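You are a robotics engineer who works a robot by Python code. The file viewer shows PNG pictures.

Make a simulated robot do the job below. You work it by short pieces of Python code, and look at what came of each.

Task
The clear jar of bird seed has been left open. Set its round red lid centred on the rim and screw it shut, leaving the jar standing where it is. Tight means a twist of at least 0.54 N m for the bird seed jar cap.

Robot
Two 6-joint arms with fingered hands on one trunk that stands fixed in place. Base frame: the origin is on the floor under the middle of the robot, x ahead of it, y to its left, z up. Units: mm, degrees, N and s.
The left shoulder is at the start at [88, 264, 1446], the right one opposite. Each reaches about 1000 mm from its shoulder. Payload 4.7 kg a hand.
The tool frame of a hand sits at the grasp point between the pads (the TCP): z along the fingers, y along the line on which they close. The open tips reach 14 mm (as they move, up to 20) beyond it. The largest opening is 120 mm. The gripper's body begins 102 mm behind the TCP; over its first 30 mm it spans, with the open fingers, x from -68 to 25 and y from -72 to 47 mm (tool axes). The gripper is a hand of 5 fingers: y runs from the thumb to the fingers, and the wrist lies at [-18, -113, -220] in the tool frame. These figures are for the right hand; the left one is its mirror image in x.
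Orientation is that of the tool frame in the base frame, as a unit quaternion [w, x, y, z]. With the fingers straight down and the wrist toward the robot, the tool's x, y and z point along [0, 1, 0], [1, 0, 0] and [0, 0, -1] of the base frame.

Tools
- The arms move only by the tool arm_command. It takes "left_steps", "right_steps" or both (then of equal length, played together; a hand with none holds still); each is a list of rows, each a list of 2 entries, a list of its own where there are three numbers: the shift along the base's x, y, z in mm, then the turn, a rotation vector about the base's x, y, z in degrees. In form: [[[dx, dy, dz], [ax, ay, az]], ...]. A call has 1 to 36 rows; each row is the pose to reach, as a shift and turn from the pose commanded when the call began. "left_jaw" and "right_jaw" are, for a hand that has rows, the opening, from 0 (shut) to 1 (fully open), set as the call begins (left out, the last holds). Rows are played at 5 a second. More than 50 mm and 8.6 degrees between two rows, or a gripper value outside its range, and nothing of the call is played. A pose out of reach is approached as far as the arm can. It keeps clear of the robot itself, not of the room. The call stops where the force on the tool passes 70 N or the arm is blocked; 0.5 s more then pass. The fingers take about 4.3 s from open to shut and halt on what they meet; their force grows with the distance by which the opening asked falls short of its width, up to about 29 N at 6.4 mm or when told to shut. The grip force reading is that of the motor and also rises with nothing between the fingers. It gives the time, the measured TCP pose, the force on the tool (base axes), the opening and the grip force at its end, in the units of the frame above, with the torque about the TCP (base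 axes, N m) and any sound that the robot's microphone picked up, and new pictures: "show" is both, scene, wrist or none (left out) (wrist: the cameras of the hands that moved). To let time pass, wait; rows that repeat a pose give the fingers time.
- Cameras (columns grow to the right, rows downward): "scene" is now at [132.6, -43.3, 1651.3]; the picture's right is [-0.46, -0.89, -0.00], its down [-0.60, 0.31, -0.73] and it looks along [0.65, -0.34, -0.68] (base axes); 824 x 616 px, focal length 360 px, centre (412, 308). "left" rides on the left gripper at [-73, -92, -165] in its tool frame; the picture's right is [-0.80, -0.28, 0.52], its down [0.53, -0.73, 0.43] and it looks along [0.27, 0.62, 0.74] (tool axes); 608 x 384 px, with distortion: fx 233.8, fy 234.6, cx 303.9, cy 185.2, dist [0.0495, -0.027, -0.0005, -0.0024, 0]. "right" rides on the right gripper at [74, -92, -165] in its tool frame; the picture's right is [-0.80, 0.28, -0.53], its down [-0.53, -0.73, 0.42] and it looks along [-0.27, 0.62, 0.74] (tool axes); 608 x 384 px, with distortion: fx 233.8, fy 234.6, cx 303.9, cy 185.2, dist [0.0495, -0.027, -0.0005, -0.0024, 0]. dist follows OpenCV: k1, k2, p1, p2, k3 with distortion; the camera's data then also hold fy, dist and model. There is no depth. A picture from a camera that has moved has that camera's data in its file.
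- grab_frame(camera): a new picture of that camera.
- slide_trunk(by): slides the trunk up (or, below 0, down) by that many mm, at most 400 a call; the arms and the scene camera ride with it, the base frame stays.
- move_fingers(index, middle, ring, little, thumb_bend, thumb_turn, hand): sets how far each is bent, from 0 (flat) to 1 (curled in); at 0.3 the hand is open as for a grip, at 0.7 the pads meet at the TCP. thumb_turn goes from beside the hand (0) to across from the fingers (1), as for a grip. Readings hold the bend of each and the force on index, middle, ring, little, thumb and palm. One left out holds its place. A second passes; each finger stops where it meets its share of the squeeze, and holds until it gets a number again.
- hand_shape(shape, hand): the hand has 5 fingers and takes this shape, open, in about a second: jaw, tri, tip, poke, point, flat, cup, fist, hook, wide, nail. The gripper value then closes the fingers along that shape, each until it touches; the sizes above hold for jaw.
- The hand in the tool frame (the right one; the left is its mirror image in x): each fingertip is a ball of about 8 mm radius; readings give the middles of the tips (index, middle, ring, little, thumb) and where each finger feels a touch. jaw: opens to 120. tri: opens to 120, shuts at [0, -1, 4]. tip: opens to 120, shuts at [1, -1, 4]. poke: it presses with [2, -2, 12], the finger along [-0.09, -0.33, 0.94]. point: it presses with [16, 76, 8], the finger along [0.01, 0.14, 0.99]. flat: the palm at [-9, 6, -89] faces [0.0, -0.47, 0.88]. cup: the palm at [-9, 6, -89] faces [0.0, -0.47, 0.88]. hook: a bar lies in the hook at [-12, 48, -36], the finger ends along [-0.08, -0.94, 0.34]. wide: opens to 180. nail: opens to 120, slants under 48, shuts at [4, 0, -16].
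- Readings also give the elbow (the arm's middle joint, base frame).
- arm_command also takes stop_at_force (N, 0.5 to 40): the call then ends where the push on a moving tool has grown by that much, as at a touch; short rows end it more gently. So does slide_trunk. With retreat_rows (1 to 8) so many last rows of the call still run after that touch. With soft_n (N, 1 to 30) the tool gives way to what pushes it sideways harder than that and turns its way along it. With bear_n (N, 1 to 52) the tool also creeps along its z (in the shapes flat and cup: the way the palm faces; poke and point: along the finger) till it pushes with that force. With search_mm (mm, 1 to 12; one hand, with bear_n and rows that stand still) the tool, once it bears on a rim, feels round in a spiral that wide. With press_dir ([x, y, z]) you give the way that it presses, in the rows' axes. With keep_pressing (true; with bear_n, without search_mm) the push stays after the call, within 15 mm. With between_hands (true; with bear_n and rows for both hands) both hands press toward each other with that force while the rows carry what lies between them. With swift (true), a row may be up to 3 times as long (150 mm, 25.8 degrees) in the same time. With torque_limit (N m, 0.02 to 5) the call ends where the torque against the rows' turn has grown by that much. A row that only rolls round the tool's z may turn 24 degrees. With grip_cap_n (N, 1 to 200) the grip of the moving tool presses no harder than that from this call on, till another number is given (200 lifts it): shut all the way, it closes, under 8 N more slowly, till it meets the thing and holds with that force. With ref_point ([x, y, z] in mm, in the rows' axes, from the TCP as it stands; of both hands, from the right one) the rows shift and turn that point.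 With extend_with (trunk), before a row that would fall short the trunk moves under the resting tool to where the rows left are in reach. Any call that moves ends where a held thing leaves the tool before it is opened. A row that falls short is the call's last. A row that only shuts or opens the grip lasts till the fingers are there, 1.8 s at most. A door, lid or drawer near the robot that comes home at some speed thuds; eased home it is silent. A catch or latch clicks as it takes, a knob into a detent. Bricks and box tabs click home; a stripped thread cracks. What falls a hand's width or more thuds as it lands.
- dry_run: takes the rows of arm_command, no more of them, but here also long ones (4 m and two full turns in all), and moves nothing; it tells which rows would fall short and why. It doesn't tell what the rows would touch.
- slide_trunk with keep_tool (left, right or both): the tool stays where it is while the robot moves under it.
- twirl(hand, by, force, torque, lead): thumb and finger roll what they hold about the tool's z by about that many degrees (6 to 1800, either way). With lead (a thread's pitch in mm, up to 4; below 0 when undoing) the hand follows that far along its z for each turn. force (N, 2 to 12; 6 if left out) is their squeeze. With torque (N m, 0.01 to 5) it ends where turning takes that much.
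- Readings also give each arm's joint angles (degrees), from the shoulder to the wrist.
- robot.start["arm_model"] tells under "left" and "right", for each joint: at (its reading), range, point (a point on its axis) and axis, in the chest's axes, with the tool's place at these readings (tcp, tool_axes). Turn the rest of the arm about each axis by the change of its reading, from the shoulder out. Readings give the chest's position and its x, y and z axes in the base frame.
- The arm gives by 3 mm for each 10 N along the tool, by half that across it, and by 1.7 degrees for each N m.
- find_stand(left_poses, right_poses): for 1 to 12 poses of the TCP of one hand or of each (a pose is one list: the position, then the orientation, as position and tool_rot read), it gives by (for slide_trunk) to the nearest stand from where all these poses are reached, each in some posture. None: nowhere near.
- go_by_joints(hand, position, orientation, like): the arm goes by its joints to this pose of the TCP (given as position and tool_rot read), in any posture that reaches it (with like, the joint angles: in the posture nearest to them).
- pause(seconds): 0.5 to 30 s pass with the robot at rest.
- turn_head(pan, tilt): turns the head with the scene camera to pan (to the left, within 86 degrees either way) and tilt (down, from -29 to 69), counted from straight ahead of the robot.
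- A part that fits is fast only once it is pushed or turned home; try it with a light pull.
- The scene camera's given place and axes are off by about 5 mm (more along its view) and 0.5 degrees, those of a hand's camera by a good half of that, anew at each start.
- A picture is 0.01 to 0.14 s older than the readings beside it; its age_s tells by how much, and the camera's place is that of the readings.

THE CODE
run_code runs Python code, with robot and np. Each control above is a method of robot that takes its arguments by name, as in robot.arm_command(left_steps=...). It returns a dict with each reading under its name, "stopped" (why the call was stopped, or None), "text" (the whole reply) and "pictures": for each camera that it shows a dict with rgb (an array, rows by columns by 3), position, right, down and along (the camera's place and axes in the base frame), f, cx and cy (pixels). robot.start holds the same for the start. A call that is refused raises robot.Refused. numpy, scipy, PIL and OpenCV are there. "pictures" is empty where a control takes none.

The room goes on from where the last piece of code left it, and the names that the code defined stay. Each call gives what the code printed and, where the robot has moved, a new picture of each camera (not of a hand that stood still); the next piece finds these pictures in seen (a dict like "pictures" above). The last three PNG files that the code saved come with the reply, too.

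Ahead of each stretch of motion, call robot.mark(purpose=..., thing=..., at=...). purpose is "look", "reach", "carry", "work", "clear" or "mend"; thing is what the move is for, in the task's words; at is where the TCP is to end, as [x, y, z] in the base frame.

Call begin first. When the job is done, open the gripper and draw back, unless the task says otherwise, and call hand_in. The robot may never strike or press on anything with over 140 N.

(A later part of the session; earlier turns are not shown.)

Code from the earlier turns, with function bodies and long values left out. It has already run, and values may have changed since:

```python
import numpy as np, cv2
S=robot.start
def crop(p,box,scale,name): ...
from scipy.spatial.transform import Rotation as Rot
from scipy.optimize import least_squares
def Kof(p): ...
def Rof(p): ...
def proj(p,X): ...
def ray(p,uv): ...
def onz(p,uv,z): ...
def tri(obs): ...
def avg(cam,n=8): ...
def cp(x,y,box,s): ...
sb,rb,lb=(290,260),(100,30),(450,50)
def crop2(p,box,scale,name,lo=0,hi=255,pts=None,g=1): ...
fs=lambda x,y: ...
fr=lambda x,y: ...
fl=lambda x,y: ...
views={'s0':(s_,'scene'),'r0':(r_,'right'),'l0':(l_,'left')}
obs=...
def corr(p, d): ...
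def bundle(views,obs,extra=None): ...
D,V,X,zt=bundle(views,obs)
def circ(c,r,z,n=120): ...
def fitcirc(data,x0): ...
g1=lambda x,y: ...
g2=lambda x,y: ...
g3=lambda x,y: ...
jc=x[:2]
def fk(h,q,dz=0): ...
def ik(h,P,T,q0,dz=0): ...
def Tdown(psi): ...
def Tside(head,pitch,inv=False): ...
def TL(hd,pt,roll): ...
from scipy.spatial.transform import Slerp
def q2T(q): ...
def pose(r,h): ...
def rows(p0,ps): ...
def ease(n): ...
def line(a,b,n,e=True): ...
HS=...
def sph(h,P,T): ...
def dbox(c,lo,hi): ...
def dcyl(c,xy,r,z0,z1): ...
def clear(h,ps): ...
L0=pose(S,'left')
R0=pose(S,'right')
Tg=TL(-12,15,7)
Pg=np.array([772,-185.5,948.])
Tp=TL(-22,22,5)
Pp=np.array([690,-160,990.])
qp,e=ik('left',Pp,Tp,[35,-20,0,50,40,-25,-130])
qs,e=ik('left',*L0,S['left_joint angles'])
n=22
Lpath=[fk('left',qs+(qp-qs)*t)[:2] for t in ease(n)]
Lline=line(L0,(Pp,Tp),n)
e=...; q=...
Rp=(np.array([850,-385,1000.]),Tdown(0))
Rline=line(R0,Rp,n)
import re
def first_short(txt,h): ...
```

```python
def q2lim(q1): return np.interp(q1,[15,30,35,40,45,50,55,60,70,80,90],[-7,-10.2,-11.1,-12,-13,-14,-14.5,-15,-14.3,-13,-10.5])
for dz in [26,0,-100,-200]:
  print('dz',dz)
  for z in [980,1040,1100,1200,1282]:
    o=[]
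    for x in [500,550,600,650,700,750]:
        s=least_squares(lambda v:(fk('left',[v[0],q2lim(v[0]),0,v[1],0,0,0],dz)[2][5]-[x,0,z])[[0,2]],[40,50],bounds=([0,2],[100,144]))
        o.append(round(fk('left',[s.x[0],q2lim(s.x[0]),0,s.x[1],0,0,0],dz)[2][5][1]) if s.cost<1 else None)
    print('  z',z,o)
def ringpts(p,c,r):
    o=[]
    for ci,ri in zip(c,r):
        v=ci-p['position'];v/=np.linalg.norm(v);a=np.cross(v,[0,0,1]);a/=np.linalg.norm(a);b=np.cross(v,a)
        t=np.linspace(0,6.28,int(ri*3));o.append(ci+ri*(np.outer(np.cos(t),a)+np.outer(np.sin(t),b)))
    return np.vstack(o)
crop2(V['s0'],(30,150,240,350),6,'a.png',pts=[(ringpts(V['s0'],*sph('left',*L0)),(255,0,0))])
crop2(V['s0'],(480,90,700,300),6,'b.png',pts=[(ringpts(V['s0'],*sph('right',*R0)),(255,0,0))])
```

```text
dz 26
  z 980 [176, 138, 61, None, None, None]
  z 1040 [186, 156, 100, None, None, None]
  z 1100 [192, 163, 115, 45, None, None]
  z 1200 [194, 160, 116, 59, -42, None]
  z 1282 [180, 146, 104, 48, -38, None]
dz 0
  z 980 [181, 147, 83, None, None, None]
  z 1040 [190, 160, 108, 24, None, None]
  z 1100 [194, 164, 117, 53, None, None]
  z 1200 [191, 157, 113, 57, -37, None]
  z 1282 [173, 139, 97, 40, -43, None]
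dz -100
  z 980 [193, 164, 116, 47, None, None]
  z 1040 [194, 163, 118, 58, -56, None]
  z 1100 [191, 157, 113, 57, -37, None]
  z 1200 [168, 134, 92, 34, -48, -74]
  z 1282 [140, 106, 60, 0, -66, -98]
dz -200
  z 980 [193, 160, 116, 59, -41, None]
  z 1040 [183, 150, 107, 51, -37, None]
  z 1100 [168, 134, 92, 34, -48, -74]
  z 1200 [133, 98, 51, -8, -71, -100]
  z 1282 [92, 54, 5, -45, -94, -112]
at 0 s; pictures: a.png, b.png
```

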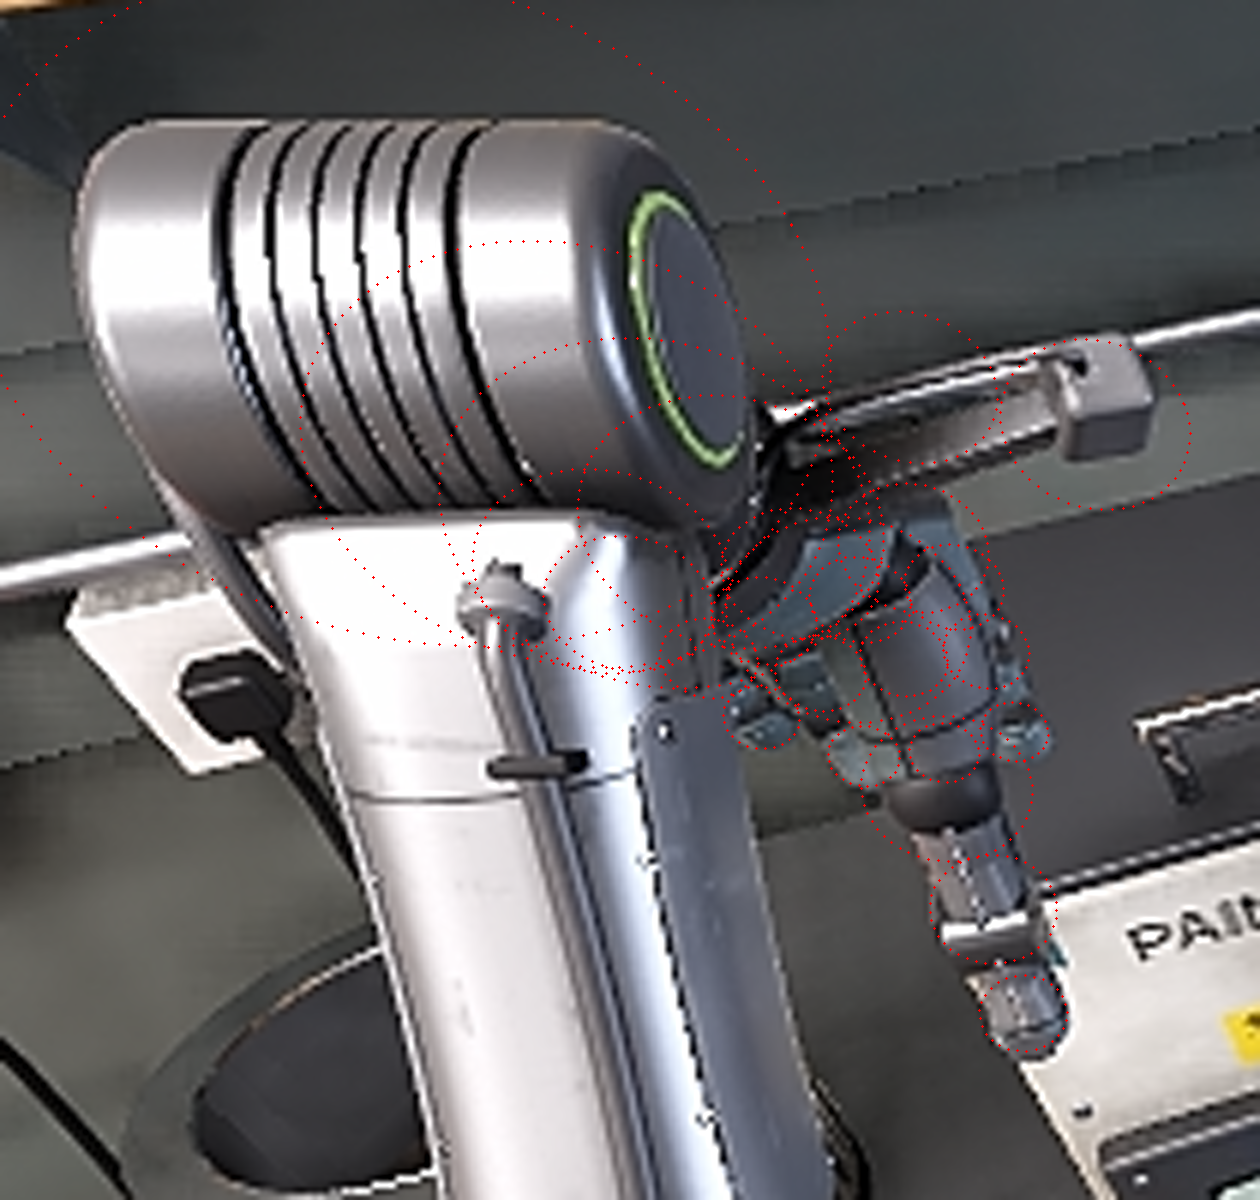

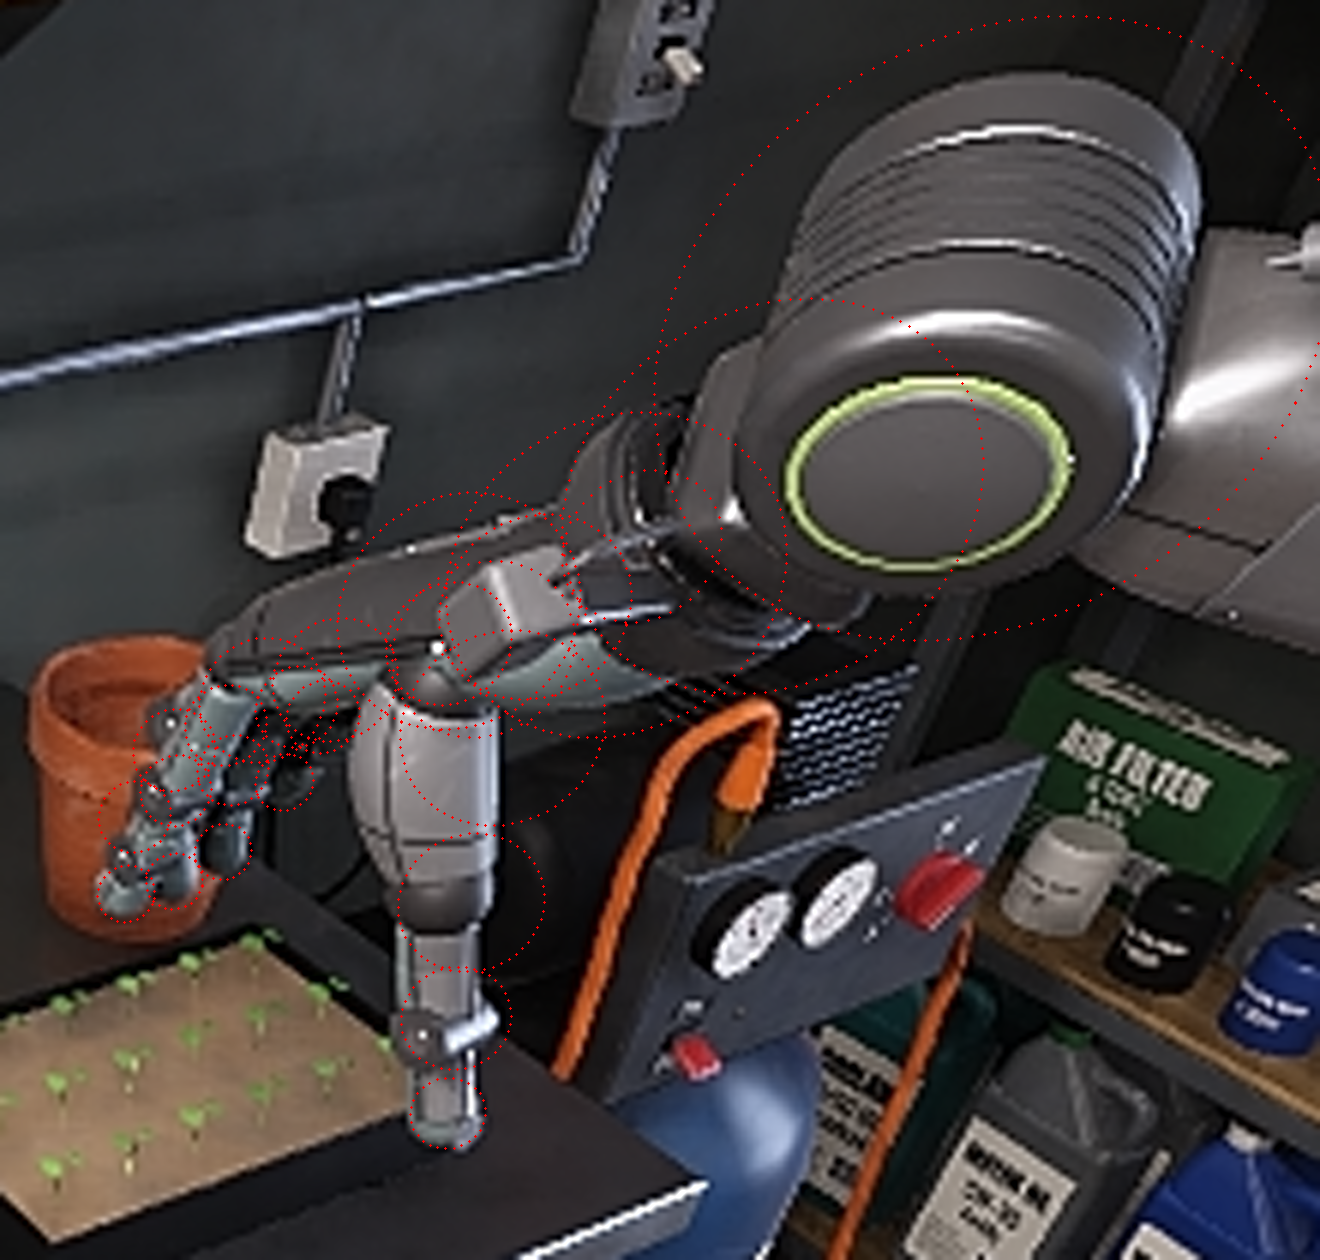

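```python
Rp=(np.array([856,-384,985.]),Tdown(0))
Rline=line(R0,Rp,14);print(clear('right',Rline))
# dry run the whole job
def tcp_for(c,psi,off=np.array([-5,0,0.])): 
    T=Tdown(psi);return (np.array(c,float)-T@off,T)
seq=[Rp,tcp_for([856,-389,917],0),tcp_for([820,-370,1090],0),tcp_for([775,-186,1100],0),tcp_for([775,-186,1062],0)]+[tcp_for([775,-186,1062],a) for a in range(-10,-111,-10)]
print(robot.dry_run(right_steps=rows(R0,seq))['text'])
for a in [10,5,0,-90,-100]: print(a,clear('right',[tcp_for([775,-186,1062],a)]))
def show(r,h='right'):
    print('t',r['time'],'stopped',r['stopped'])
    for k in ['position','tool_rot','ft_force','wrist_torque','width','grasp_force','finger forces','fingertips','joint angles']: print(' ',k,r.get(h+'_'+k))
robot.mark(purpose='reach',thing='red lid',at=[856,-384,917])
r=robot.arm_command(right_steps=rows(R0,Rline));print(r['text'])
```

```text
{'bench': 69, 'mixer': 169, 'handle': 242, 'panel': 210, 'button': 264, 'can': 294, 'jar': 98, 'nozzle': 28}
every row is in reach
right fingertips at the last pose, as now bent (base frame): [[761.0, -252.0, 1059.0], [742.0, -245.0, 1058.0], [723.0, -239.0, 1063.0], [707.0, -231.0, 1085.0], [801.0, -121.0, 1060.0]]
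10 {'bench': 146, 'mixer': 9, 'handle': 82, 'panel': 39, 'button': 96, 'can': 161, 'jar': 9, 'nozzle': 92}
5 {'bench': 146, 'mixer': 14, 'handle': 87, 'panel': 43, 'button': 101, 'can': 155, 'jar': 9, 'nozzle': 89}
0 {'bench': 146, 'mixer': 19, 'handle': 92, 'panel': 48, 'button': 106, 'can': 149, 'jar': 9, 'nozzle': 87}
-90 {'bench': 146, 'mixer': 36, 'handle': 40, 'panel': 45, 'button': 67, 'can': 97, 'jar': 9, 'nozzle': 118}
-100 {'bench': 146, 'mixer': 26, 'handle': 47, 'panel': 37, 'button': 65, 'can': 102, 'jar': 9, 'nozzle': 128}
time: 4.3
left_position: [714.0, 65.0, 1245.6]
left_tool_rot: [-0.001, 0.706, 0.708, 0.0]
left_ft_force: [-0.6, 0.0, 0.1]
left_wrist_torque: [-0.02, 0.02, 0.03]
left_width: 119.6
left_grasp_force: 0.1
left_shape: jaw
left_bend: [0.3, 0.3, 0.3, 0.3, 0.3, 0.97]
left_finger forces: [0.0, 0.1, 0.0, 0.1, 0.1, 0.0]
left_fingertips: [[-6.9, 67.6, 4.2], [12.6, 67.7, 4.7], [32.5, 68.8, 0.2], [50.2, 66.6, -21.9], [0.0, -68.6, 3.6]]
left_joint angles: [53.7, -7.2, 0.0, 100.7, -11.1, -115.3, 12.2]
left_elbow: [419.9, 156.6, 1197.8]
right_position: [853.3, -382.3, 984.3]
right_tool_rot: [0.002, 0.709, 0.705, 0.0]
right_ft_force: [0.1, 0.9, -0.6]
right_wrist_torque: [0.02, -0.02, 0.02]
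right_width: 119.9
right_grasp_force: 0.0
right_shape: jaw
right_bend: [0.3, 0.3, 0.3, 0.3, 0.3, 0.97]
right_finger forces: [0.0, 0.0, 0.0, 0.0, 0.0, 0.1]
right_fingertips: [[6.4, 68.6, 5.0], [-13.4, 67.7, 5.3], [-32.4, 69.1, -0.4], [-51.2, 66.8, -22.7], [0.1, -68.7, 3.2]]
right_joint angles: [44.5, 22.4, 0.0, 54.2, 21.0, -61.8, -0.1]
right_elbow: [405.0, -389.1, 1188.2]
right joints allow a turn about the tool's z of: [70.0, -40.0]
trunk travel left (down, up): [-914.0, 26.0]
chest position: [7.2, -2.0, 1436.9]
chest axes: [[1.0, 0.0, -0.0052], [0.0, 1.0, 0.0014], [0.0052, -0.0014, 1.0]]
head pan, tilt: [-27.4, 42.6]
at 4 s; pictures: scene, right
```

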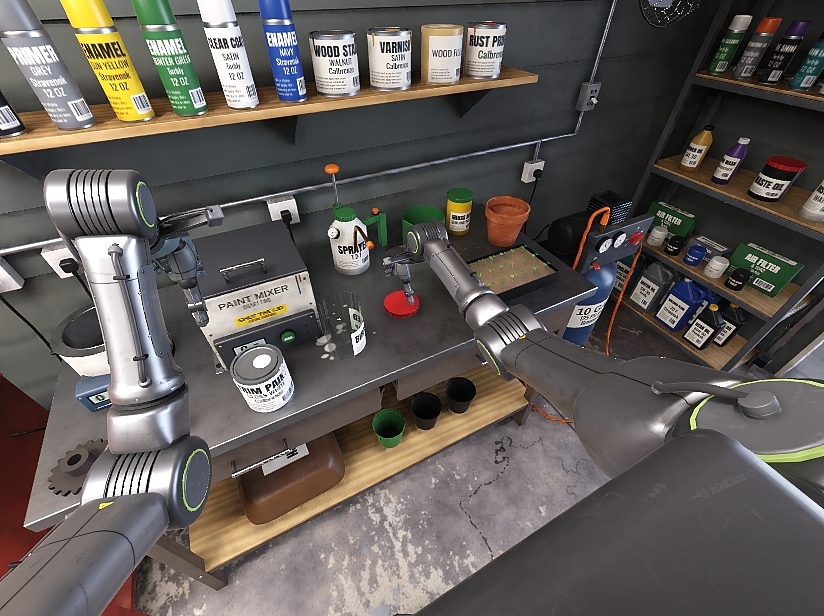

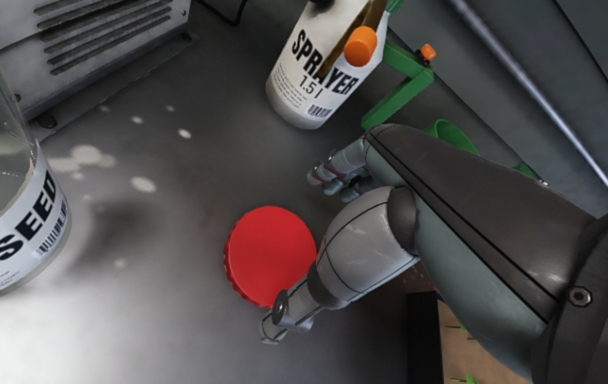

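```python
r1=r
r1p=avg('right');s1p=avg('scene');l1p=avg('left')
crop2(r1p,(0,80,220,310),5,'a.png')
crop2(r1p,(205,150,365,355),6,'b.png')
crop2(r1p,(260,0,460,140),5,'c.png')
print(s1p['position'],r1p['position'],l1p['position'])
```

```text
[ 134.8  -41.6 1651.1] [ 761.3 -309.9 1150.9] [ 622.7   -8.  1410.5]
at 4 s; pictures: a.png, b.png, c.png
```

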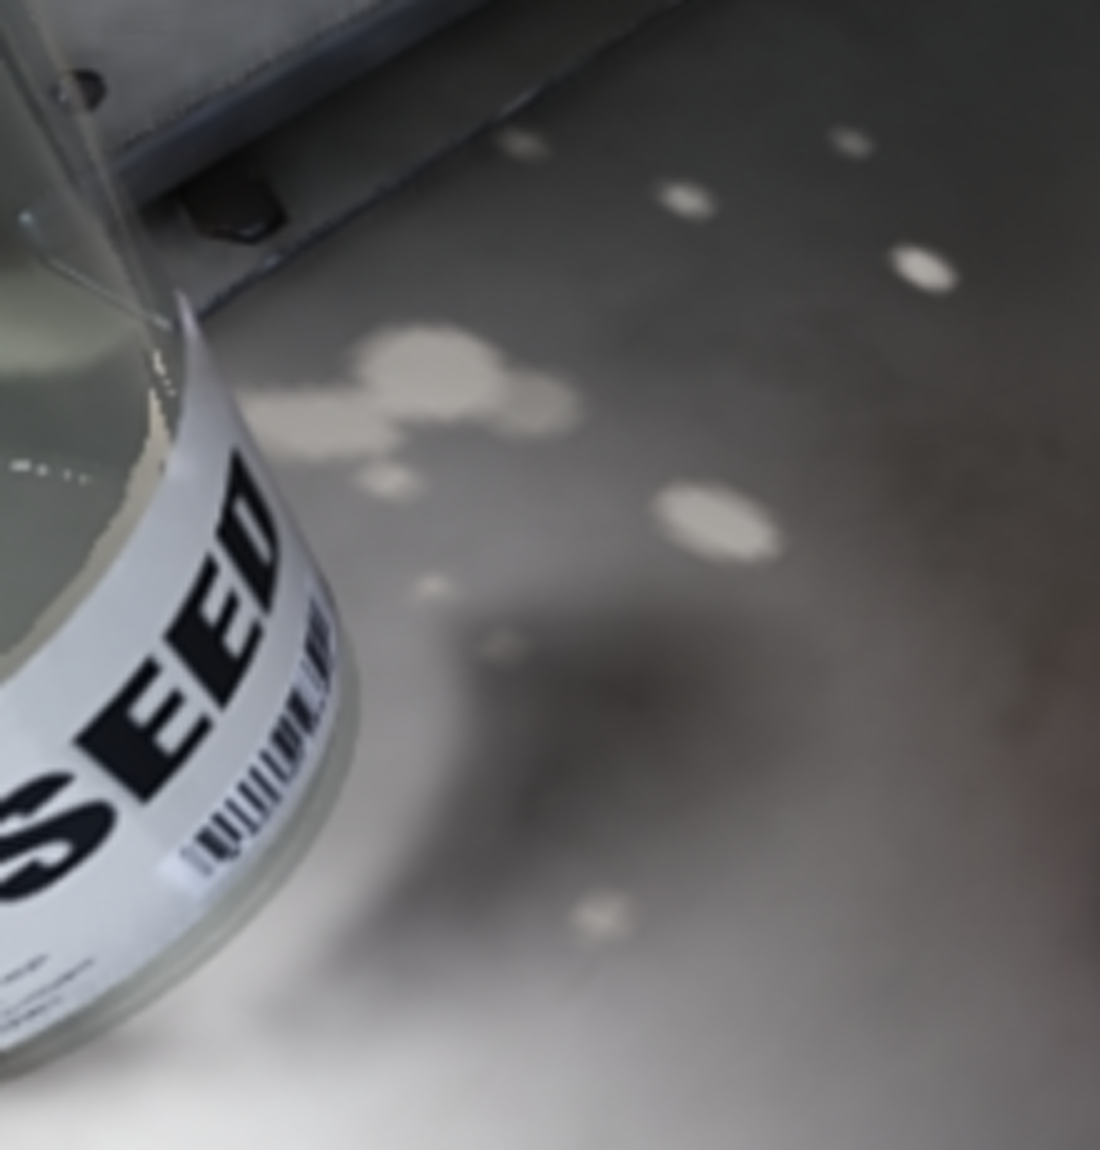

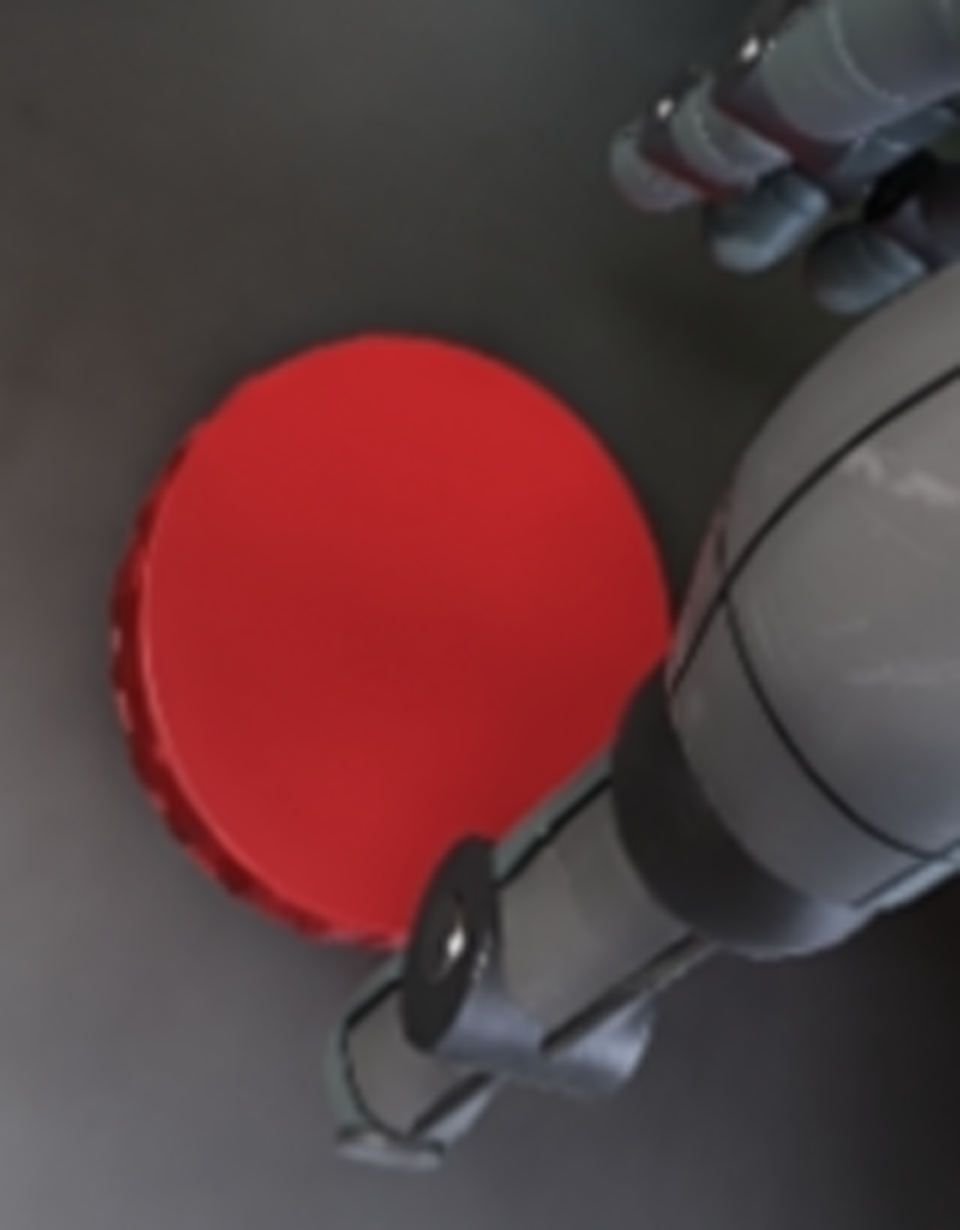

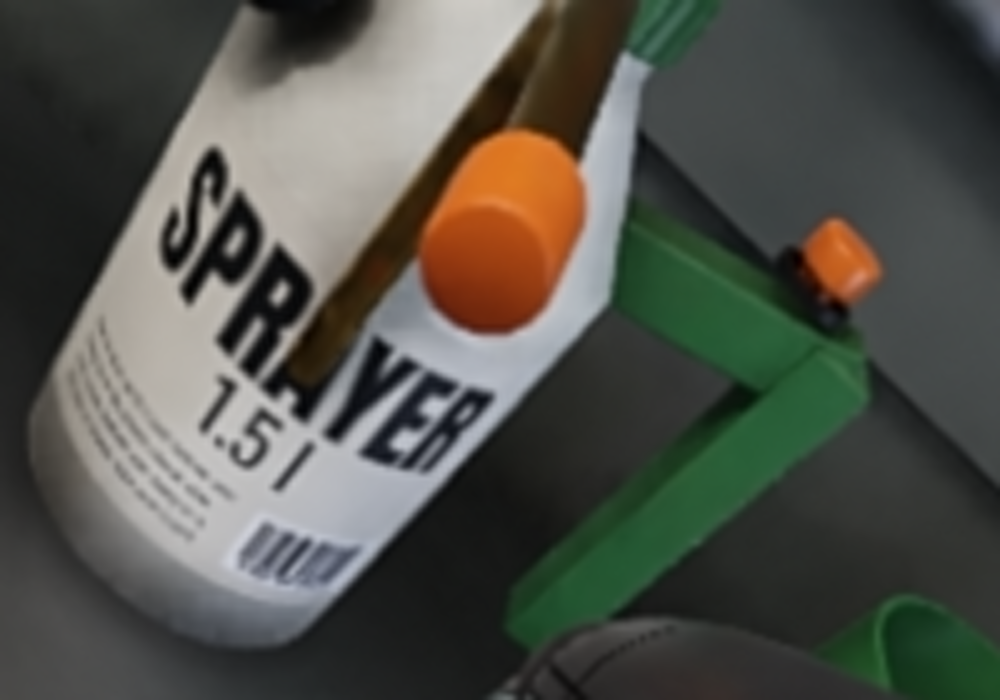

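```python
ha=lambda x,y:cp(x,y,(0,80),5);hb=lambda x,y:cp(x,y,(205,150),6);hc=lambda x,y:cp(x,y,(260,0),5)
views['r1']=(r1p,'right')
obs['sp1']['r1']=ha(924,268);obs['sp2']['r1']=ha(686,200);obs['sp6']['r1']=ha(602,916)
obs['sp7']={'r1':ha(717,522),'r0':cp(557,523,rb,6),'l0':cp(338,548,lb,6)}
obs['sp8']={'r1':ha(851,143),'r0':cp(602,362,rb,6),'s0':cp(303,315,sb,7)}
obs['ball']['r1']=hc(503,232);obs['ball2']['r1']=hc(841,261);obs['labt2']['r1']=ha(179,288)
obs.pop('lid',None)
D,V,X,zt=bundle(views,obs)
lidpts=[hb(*q) for q in [(390,333),(250,380),(165,510),(143,630),(170,775),(250,883),(350,930),(500,363),(600,462),(660,580),(670,630)]]
lid,res=fitcirc([(V['r1'],lidpts),
 (V['r0'],[cp(*q,rb,6) for q in [(830,603),(741,675),(973,730),(885,806),(780,765),(935,648)]]),
 (V['l0'],[cp(*q,lb,6) for q in [(880,90),(615,255),(830,380),(700,142),(700,353),(940,369)]])],[853,-388,921,55]);print(lid,res)
for z in [zt-4,zt,zt+4]:
    Q=onz(V['r1'],[hb(*q) for q in [(110,640),(128,750),(180,845),(240,900),(135,520)]],z);print(z,np.hypot(Q[:,0]-lid[0],Q[:,1]-lid[1]))
P,T=pose(r1,'right');tips=P+np.array(r1['right_fingertips'])@T.T
crop2(V['r1'],(205,150,365,355),6,'b.png',pts=[(ringpts(V['r1'],tips,[8]*5),(255,255,0)),(circ(lid,lid[3],lid[2]),(0,255,0)),(circ(lid,lid[3],zt),(0,255,255))])
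```

```text
scene [-0.32  0.28 -0.06  3.48  2.38  0.23]
right [ 0.15 -0.09  0.08 -0.45 -1.45 -4.23]
left [ 0.08 -0.15  0.01  1.4  -0.79  2.51]
table 902.0839033412327 sd [2.8 2.4 1.8 2.8]
sp1 [ 939.1 -237.2  902.1] {'s0': [-0.1, -0.1], 'r0': [0.2, -0.1], 'l0': [-0.4, -0.2], 'r1': [-0.1, 0.5]}
sp2 [ 921.8 -195.1  902.1] {'s0': [-0.1, -0.0], 'r0': [0.2, -0.1], 'l0': [-0.1, 0.0], 'r1': [-0.0, 0.2]}
sp3 [ 799.9 -144.1  902.1] {'s0': [-0.1, 0.1], 'l0': [0.1, -0.1]}
sp4 [ 762.2 -136.8  902.1] {'s0': [-0.0, 0.0], 'r0': [0.1, -0.1], 'l0': [0.0, 0.1]}
sp5 [ 776.6 -122.5  902. ] {'s0': [-0.1, 0.0], 'r0': [-0.0, -0.2], 'l0': [0.1, -0.1]}
sp6 [ 794.7 -272.2  902.1] {'s0': [-0.0, -0.1], 'r0': [0.2, -0.1], 'r1': [-0.1, 0.0]}
can [ 725.1   17.5 1019.7] {'s0': [0.3, 0.1], 'r0': [-0.2, -0.0], 'l0': [-0.1, -0.2]}
scr1 [ 842.7 -128.9 1115.7] {'s0': [0.1, -0.3], 'r0': [0.0, 0.0], 'l0': [-0.0, 0.2]}
scr2 [ 843.5 -129.1 1034.6] {'s0': [-0.2, 0.0], 'r0': [0.0, 0.0], 'l0': [0.1, -0.0]}
scr3 [ 823.2 -119.5 1010.3] {'s0': [-0.1, 0.0], 'r0': [0.1, -0.1], 'l0': [0.1, 0.1]}
scr4 [ 844.7  106.6 1032.7] {'s0': [-0.1, -0.0], 'l0': [0.1, -0.0]}
scr5 [ 823.4   95.8 1009.4] {'s0': [0.1, -0.0], 'l0': [-0.1, 0.0]}
teal [ 843.5 -111.1 1074.1] {'s0': [-0.0, -0.2], 'r0': [-0.0, 0.1], 'l0': [0.0, 0.0]}
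gauge [1076.  -269.3 1074. ] {'s0': [0.4, -0.1], 'r0': [0.0, -0.1], 'l0': [-0.1, 0.1]}
ball [ 925.7 -329.9 1101.1] {'s0': [-0.1, -0.1], 'r0': [-0.1, 0.2], 'r1': [0.0, -0.0]}
ball2 [1119.1 -427.6 1087. ] {'s0': [0.0, 0.1], 'r0': [0.0, -0.2], 'r1': [0.0, 0.1]}
yel [ 843.6  -69.7 1032.3] {'s0': [-0.1, 0.3], 'r0': [-0.3, 0.1], 'l0': [0.0, -0.5]}
labb [ 725.8 -189.2  924.5] {'s0': [0.1, -0.1], 'r0': [-0.2, 0.2], 'l0': [-0.0, -0.2]}
labt [ 725.9 -188.6 1003.2] {'s0': [-0.1, -0.1], 'r0': [-0.0, 0.1]}
labt2 [ 816.8 -216.7 1002.4] {'s0': [0.6, 0.5], 'l0': [0.4, 0.8], 'r1': [0.1, -0.4]}
sp7 [ 862.4 -243.   902.1] {'r1': [-0.1, 0.1], 'r0': [0.1, -0.2], 'l0': [-0.1, -0.1]}
sp8 [ 959.3 -206.9  902.1] {'r1': [-0.0, 0.1], 'r0': [0.1, -0.0], 's0': [-0.1, -0.1]}
[ 859.3 -390.7  917.2   53.5] [ 1.1  0.3 -1.9 -1.8 -0.6 -0.1 -0.9  0.5 -2.1 -0.5  0.1  1.6  1.   0.3  0.4  2.9  2.4 -0.2 -0.5  0.1 -1.9  0.1 -0.3]
898.0839033412327 [51.8  51.4  51.42 51.55 52.61]
902.0839033412327 [52.86 52.62 52.56 52.46 53.19]
906.0839033412327 [53.92 53.84 53.7  53.39 53.81]
at 4 s; pictures: b.png
```

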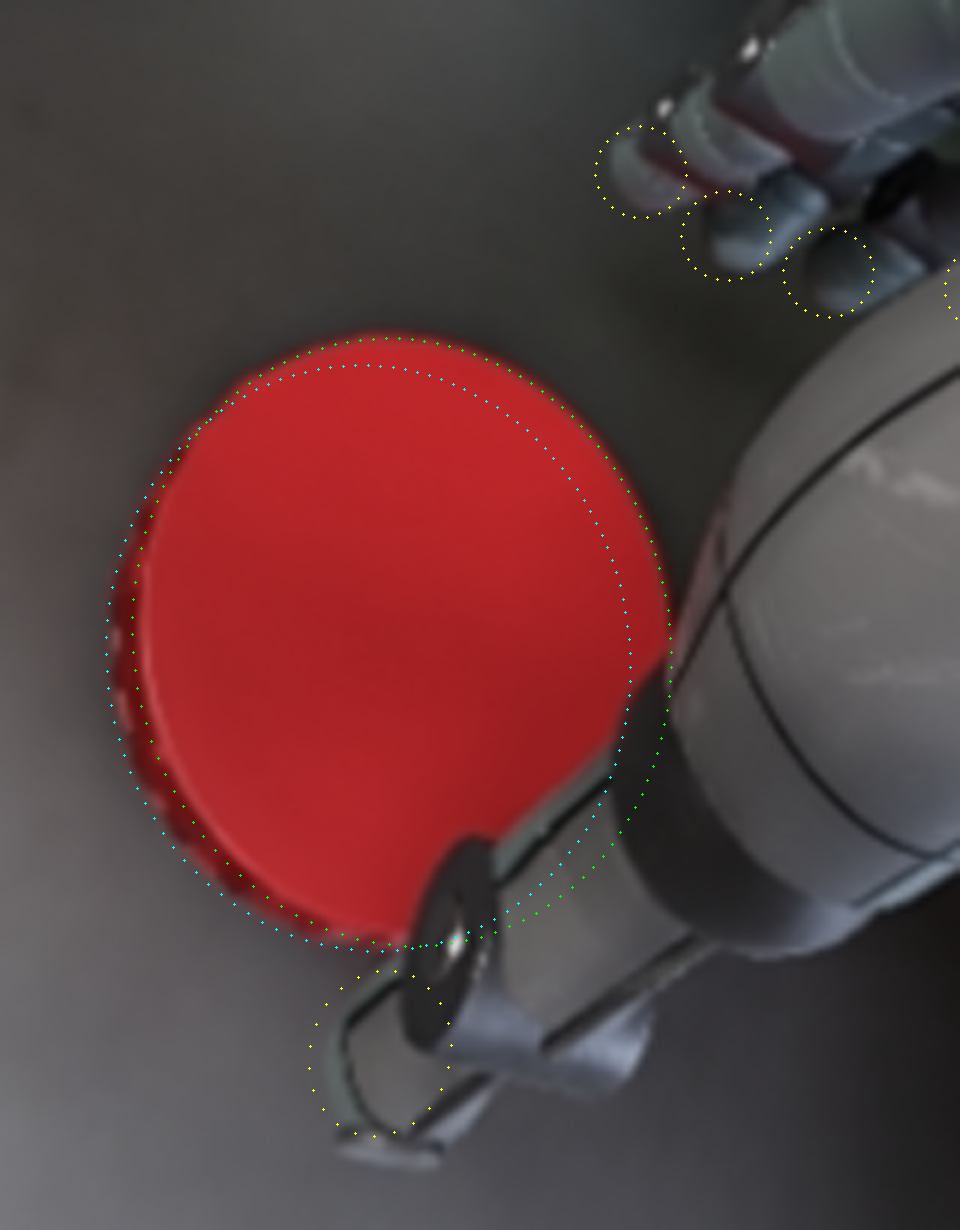

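```python
P,T=pose(r1,'right')
tgt=np.array([858.7,-385.0])
ps=line((P,T),(np.r_[tgt,930],Tdown(0)),6,False)+[(np.r_[tgt,z],Tdown(0)) for z in [926,923,921,919.5,918.2,917]]
r=robot.arm_command(right_steps=rows((P,T),ps),stop_at_force=3);show(r);r2=r
r2p=avg('right');Vr2=corr(r2p,D['right'])
P,T=pose(r2,'right');tips=P+np.array(r2['right_fingertips'])@T.T
crop2(Vr2,(205,150,385,365),6,'b.png',pts=[(ringpts(Vr2,tips,[8]*5),(255,255,0)),(circ(lid,lid[3],lid[2]),(0,255,0)),(circ(lid,lid[3],zt),(0,255,255))])
crop2(Vr2,(0,80,220,340),5,'a.png',pts=[(np.array([X[k] for k in X if k.startswith('sp')]),(255,0,0))])
```

```text
t 9.0 stopped None
  position [858.7, -384.4, 918.4]
  tool_rot [0.0, 0.706, 0.708, 0.0]
  ft_force [-0.1, 0.2, 0.0]
  wrist_torque [-0.03, 0.03, 0.0]
  width 119.9
  grasp_force 0.0
  finger forces [0.0, 0.0, 0.0, 0.0, 0.0, 0.1]
  fingertips [[6.4, 68.6, 5.0], [-13.4, 67.7, 5.3], [-32.4, 69.1, -0.4], [-51.2, 66.8, -22.7], [0.1, -68.7, 3.2]]
  joint angles [46.6, 20.6, 0.0, 38.9, 22.8, -49.3, -5.4]
at 9 s; pictures: scene, right, b.png, a.png
```

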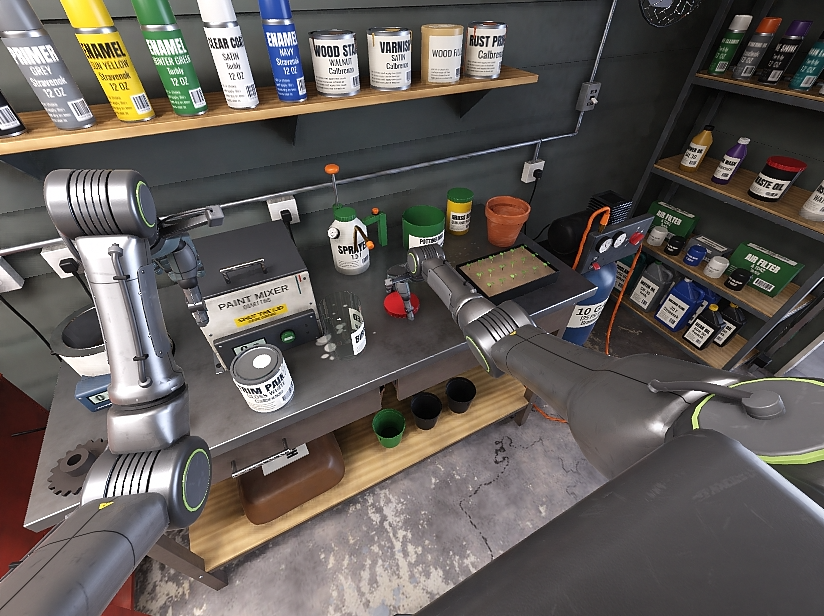

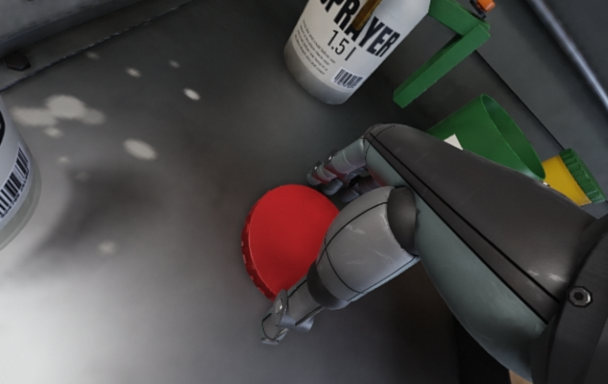

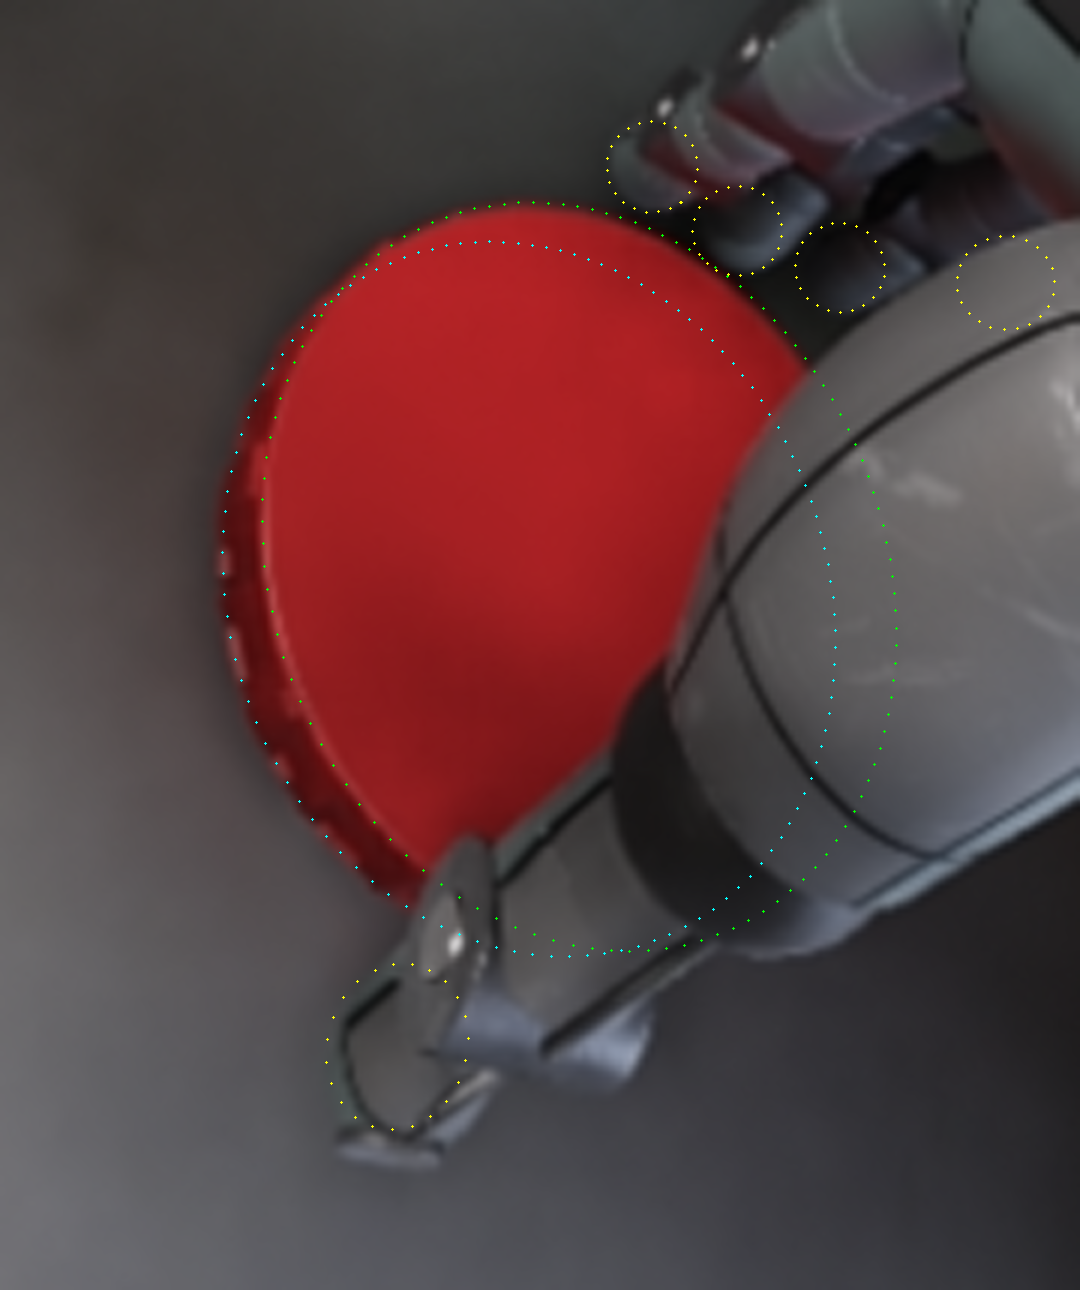

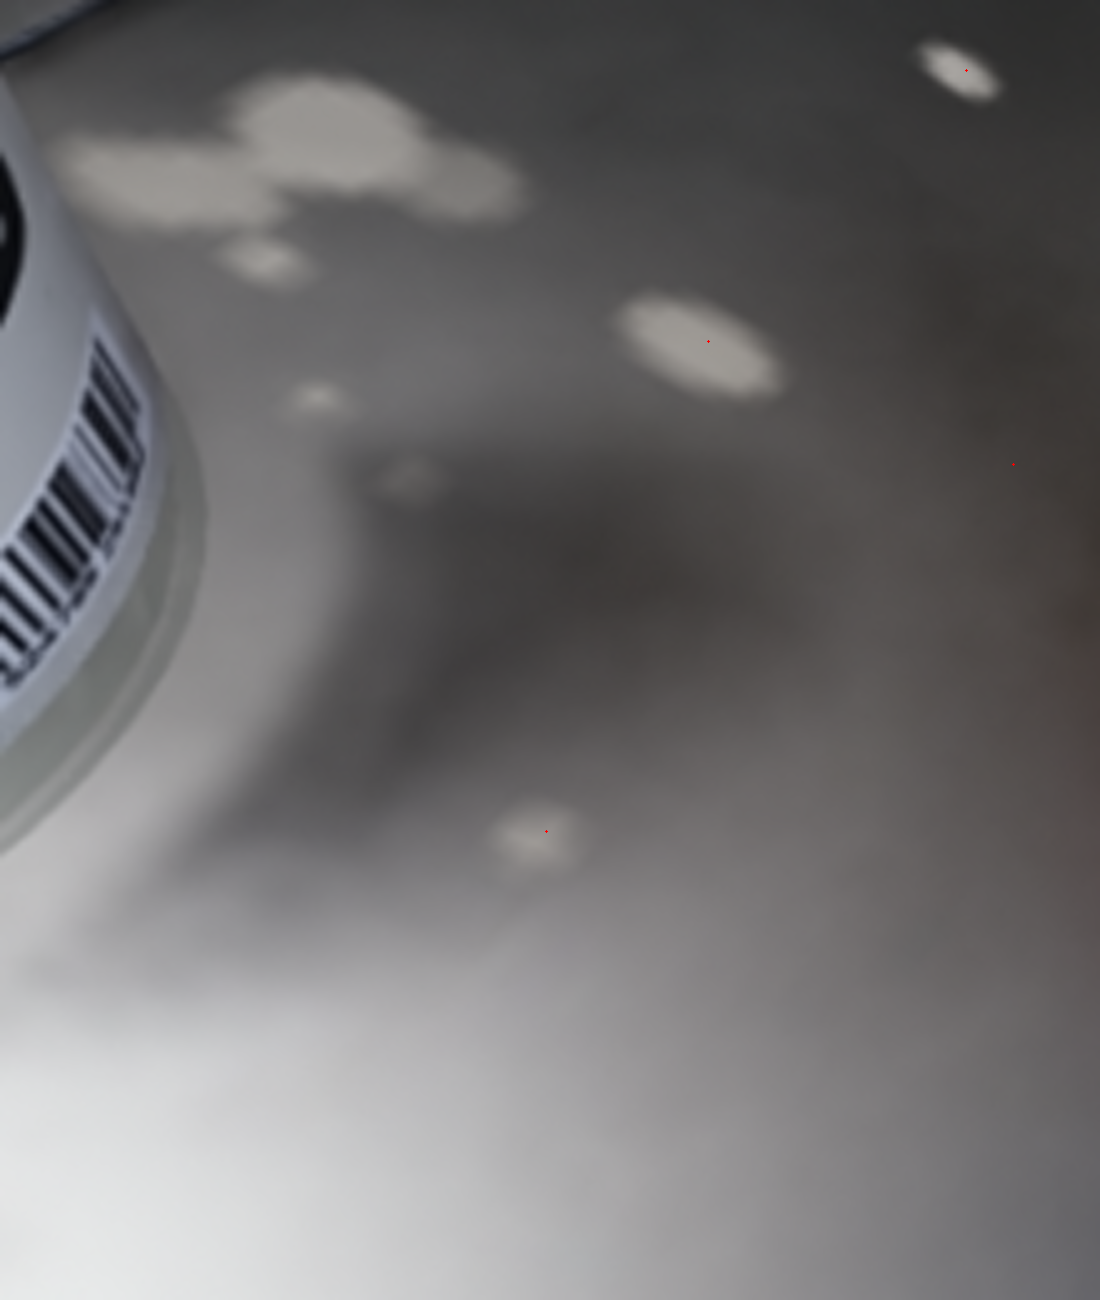

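```python
r=robot.arm_command(right_steps=[[[0,0,-0.5],[0,0,0]]]*7,right_jaw=0.7);print(r['text']);r3=r
r3p=avg('right');Vr3=corr(r3p,D['right'])
P,T=pose(r3,'right');tips=P+np.array(r3['right_fingertips'])@T.T
crop2(Vr3,(205,150,385,365),5,'b.png',pts=[(ringpts(Vr3,tips,[8]*5),(255,255,0)),(circ(lid,lid[3],lid[2]),(0,255,0)),(circ(lid,lid[3],zt),(0,255,255))])
```

```text
time: 11.2
left_position: [714.0, 65.1, 1245.5]
left_tool_rot: [-0.001, 0.707, 0.707, 0.0]
left_ft_force: [-0.8, 0.1, 0.0]
left_mean force: [-0.06, -0.03, 0.08]
left_wrist_torque: [0.0, -0.02, -0.03]
left_width: 119.6
left_grasp_force: 0.1
left_shape: jaw
left_bend: [0.3, 0.3, 0.3, 0.3, 0.3, 0.97]
left_finger forces: [0.0, 0.0, 0.1, 0.1, 0.1, 0.0]
left_fingertips: [[-6.9, 67.6, 4.2], [12.6, 67.7, 4.7], [32.5, 68.8, 0.2], [50.2, 66.6, -21.9], [0.0, -68.6, 3.6]]
left_joint angles: [53.7, -7.2, 0.0, 100.6, -11.1, -115.3, 12.2]
left_elbow: [419.9, 156.6, 1197.8]
right_position: [858.2, -384.1, 918.5]
right_tool_rot: [-0.001, 0.705, 0.709, -0.002]
right_ft_force: [1.2, 0.5, 2.1]
right_mean force: [0.37, 0.11, 1.95]
right_wrist_torque: [0.02, 0.07, -0.03]
right_width: 103.9
right_grasp_force: 29.0
right_shape: jaw
right_bend: [0.36, 0.35, 0.4, 0.41, 0.35, 0.98]
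right_finger forces: [15.6, 8.9, 0.5, 0.0, 24.3, 0.0]
right_fingertips: [[7.1, 60.9, 5.0], [-13.8, 60.4, 4.3], [-32.5, 54.7, 0.0], [-50.9, 55.8, -17.0], [0.7, -57.5, 5.0]]
right_touch: [[5.1, 54.7, 5.3], [-14.2, 54.6, 5.6], [-29.7, 48.1, 2.3], -, [-0.6, -51.7, 6.4]]
right_joint angles: [46.7, 20.6, 0.0, 38.7, 22.8, -49.4, -5.5]
right_elbow: [419.7, -367.6, 1194.2]
right joints allow a turn about the tool's z of: [50.0, -10.0]
trunk travel left (down, up): [-914.0, 26.0]
chest position: [7.1, -1.8, 1436.9]
chest axes: [[1.0, 0.0, -0.0051], [0.0, 1.0, 0.0011], [0.0051, -0.0011, 1.0]]
head pan, tilt: [-27.4, 42.6]
at 11 s; pictures: scene, right, b.png
```

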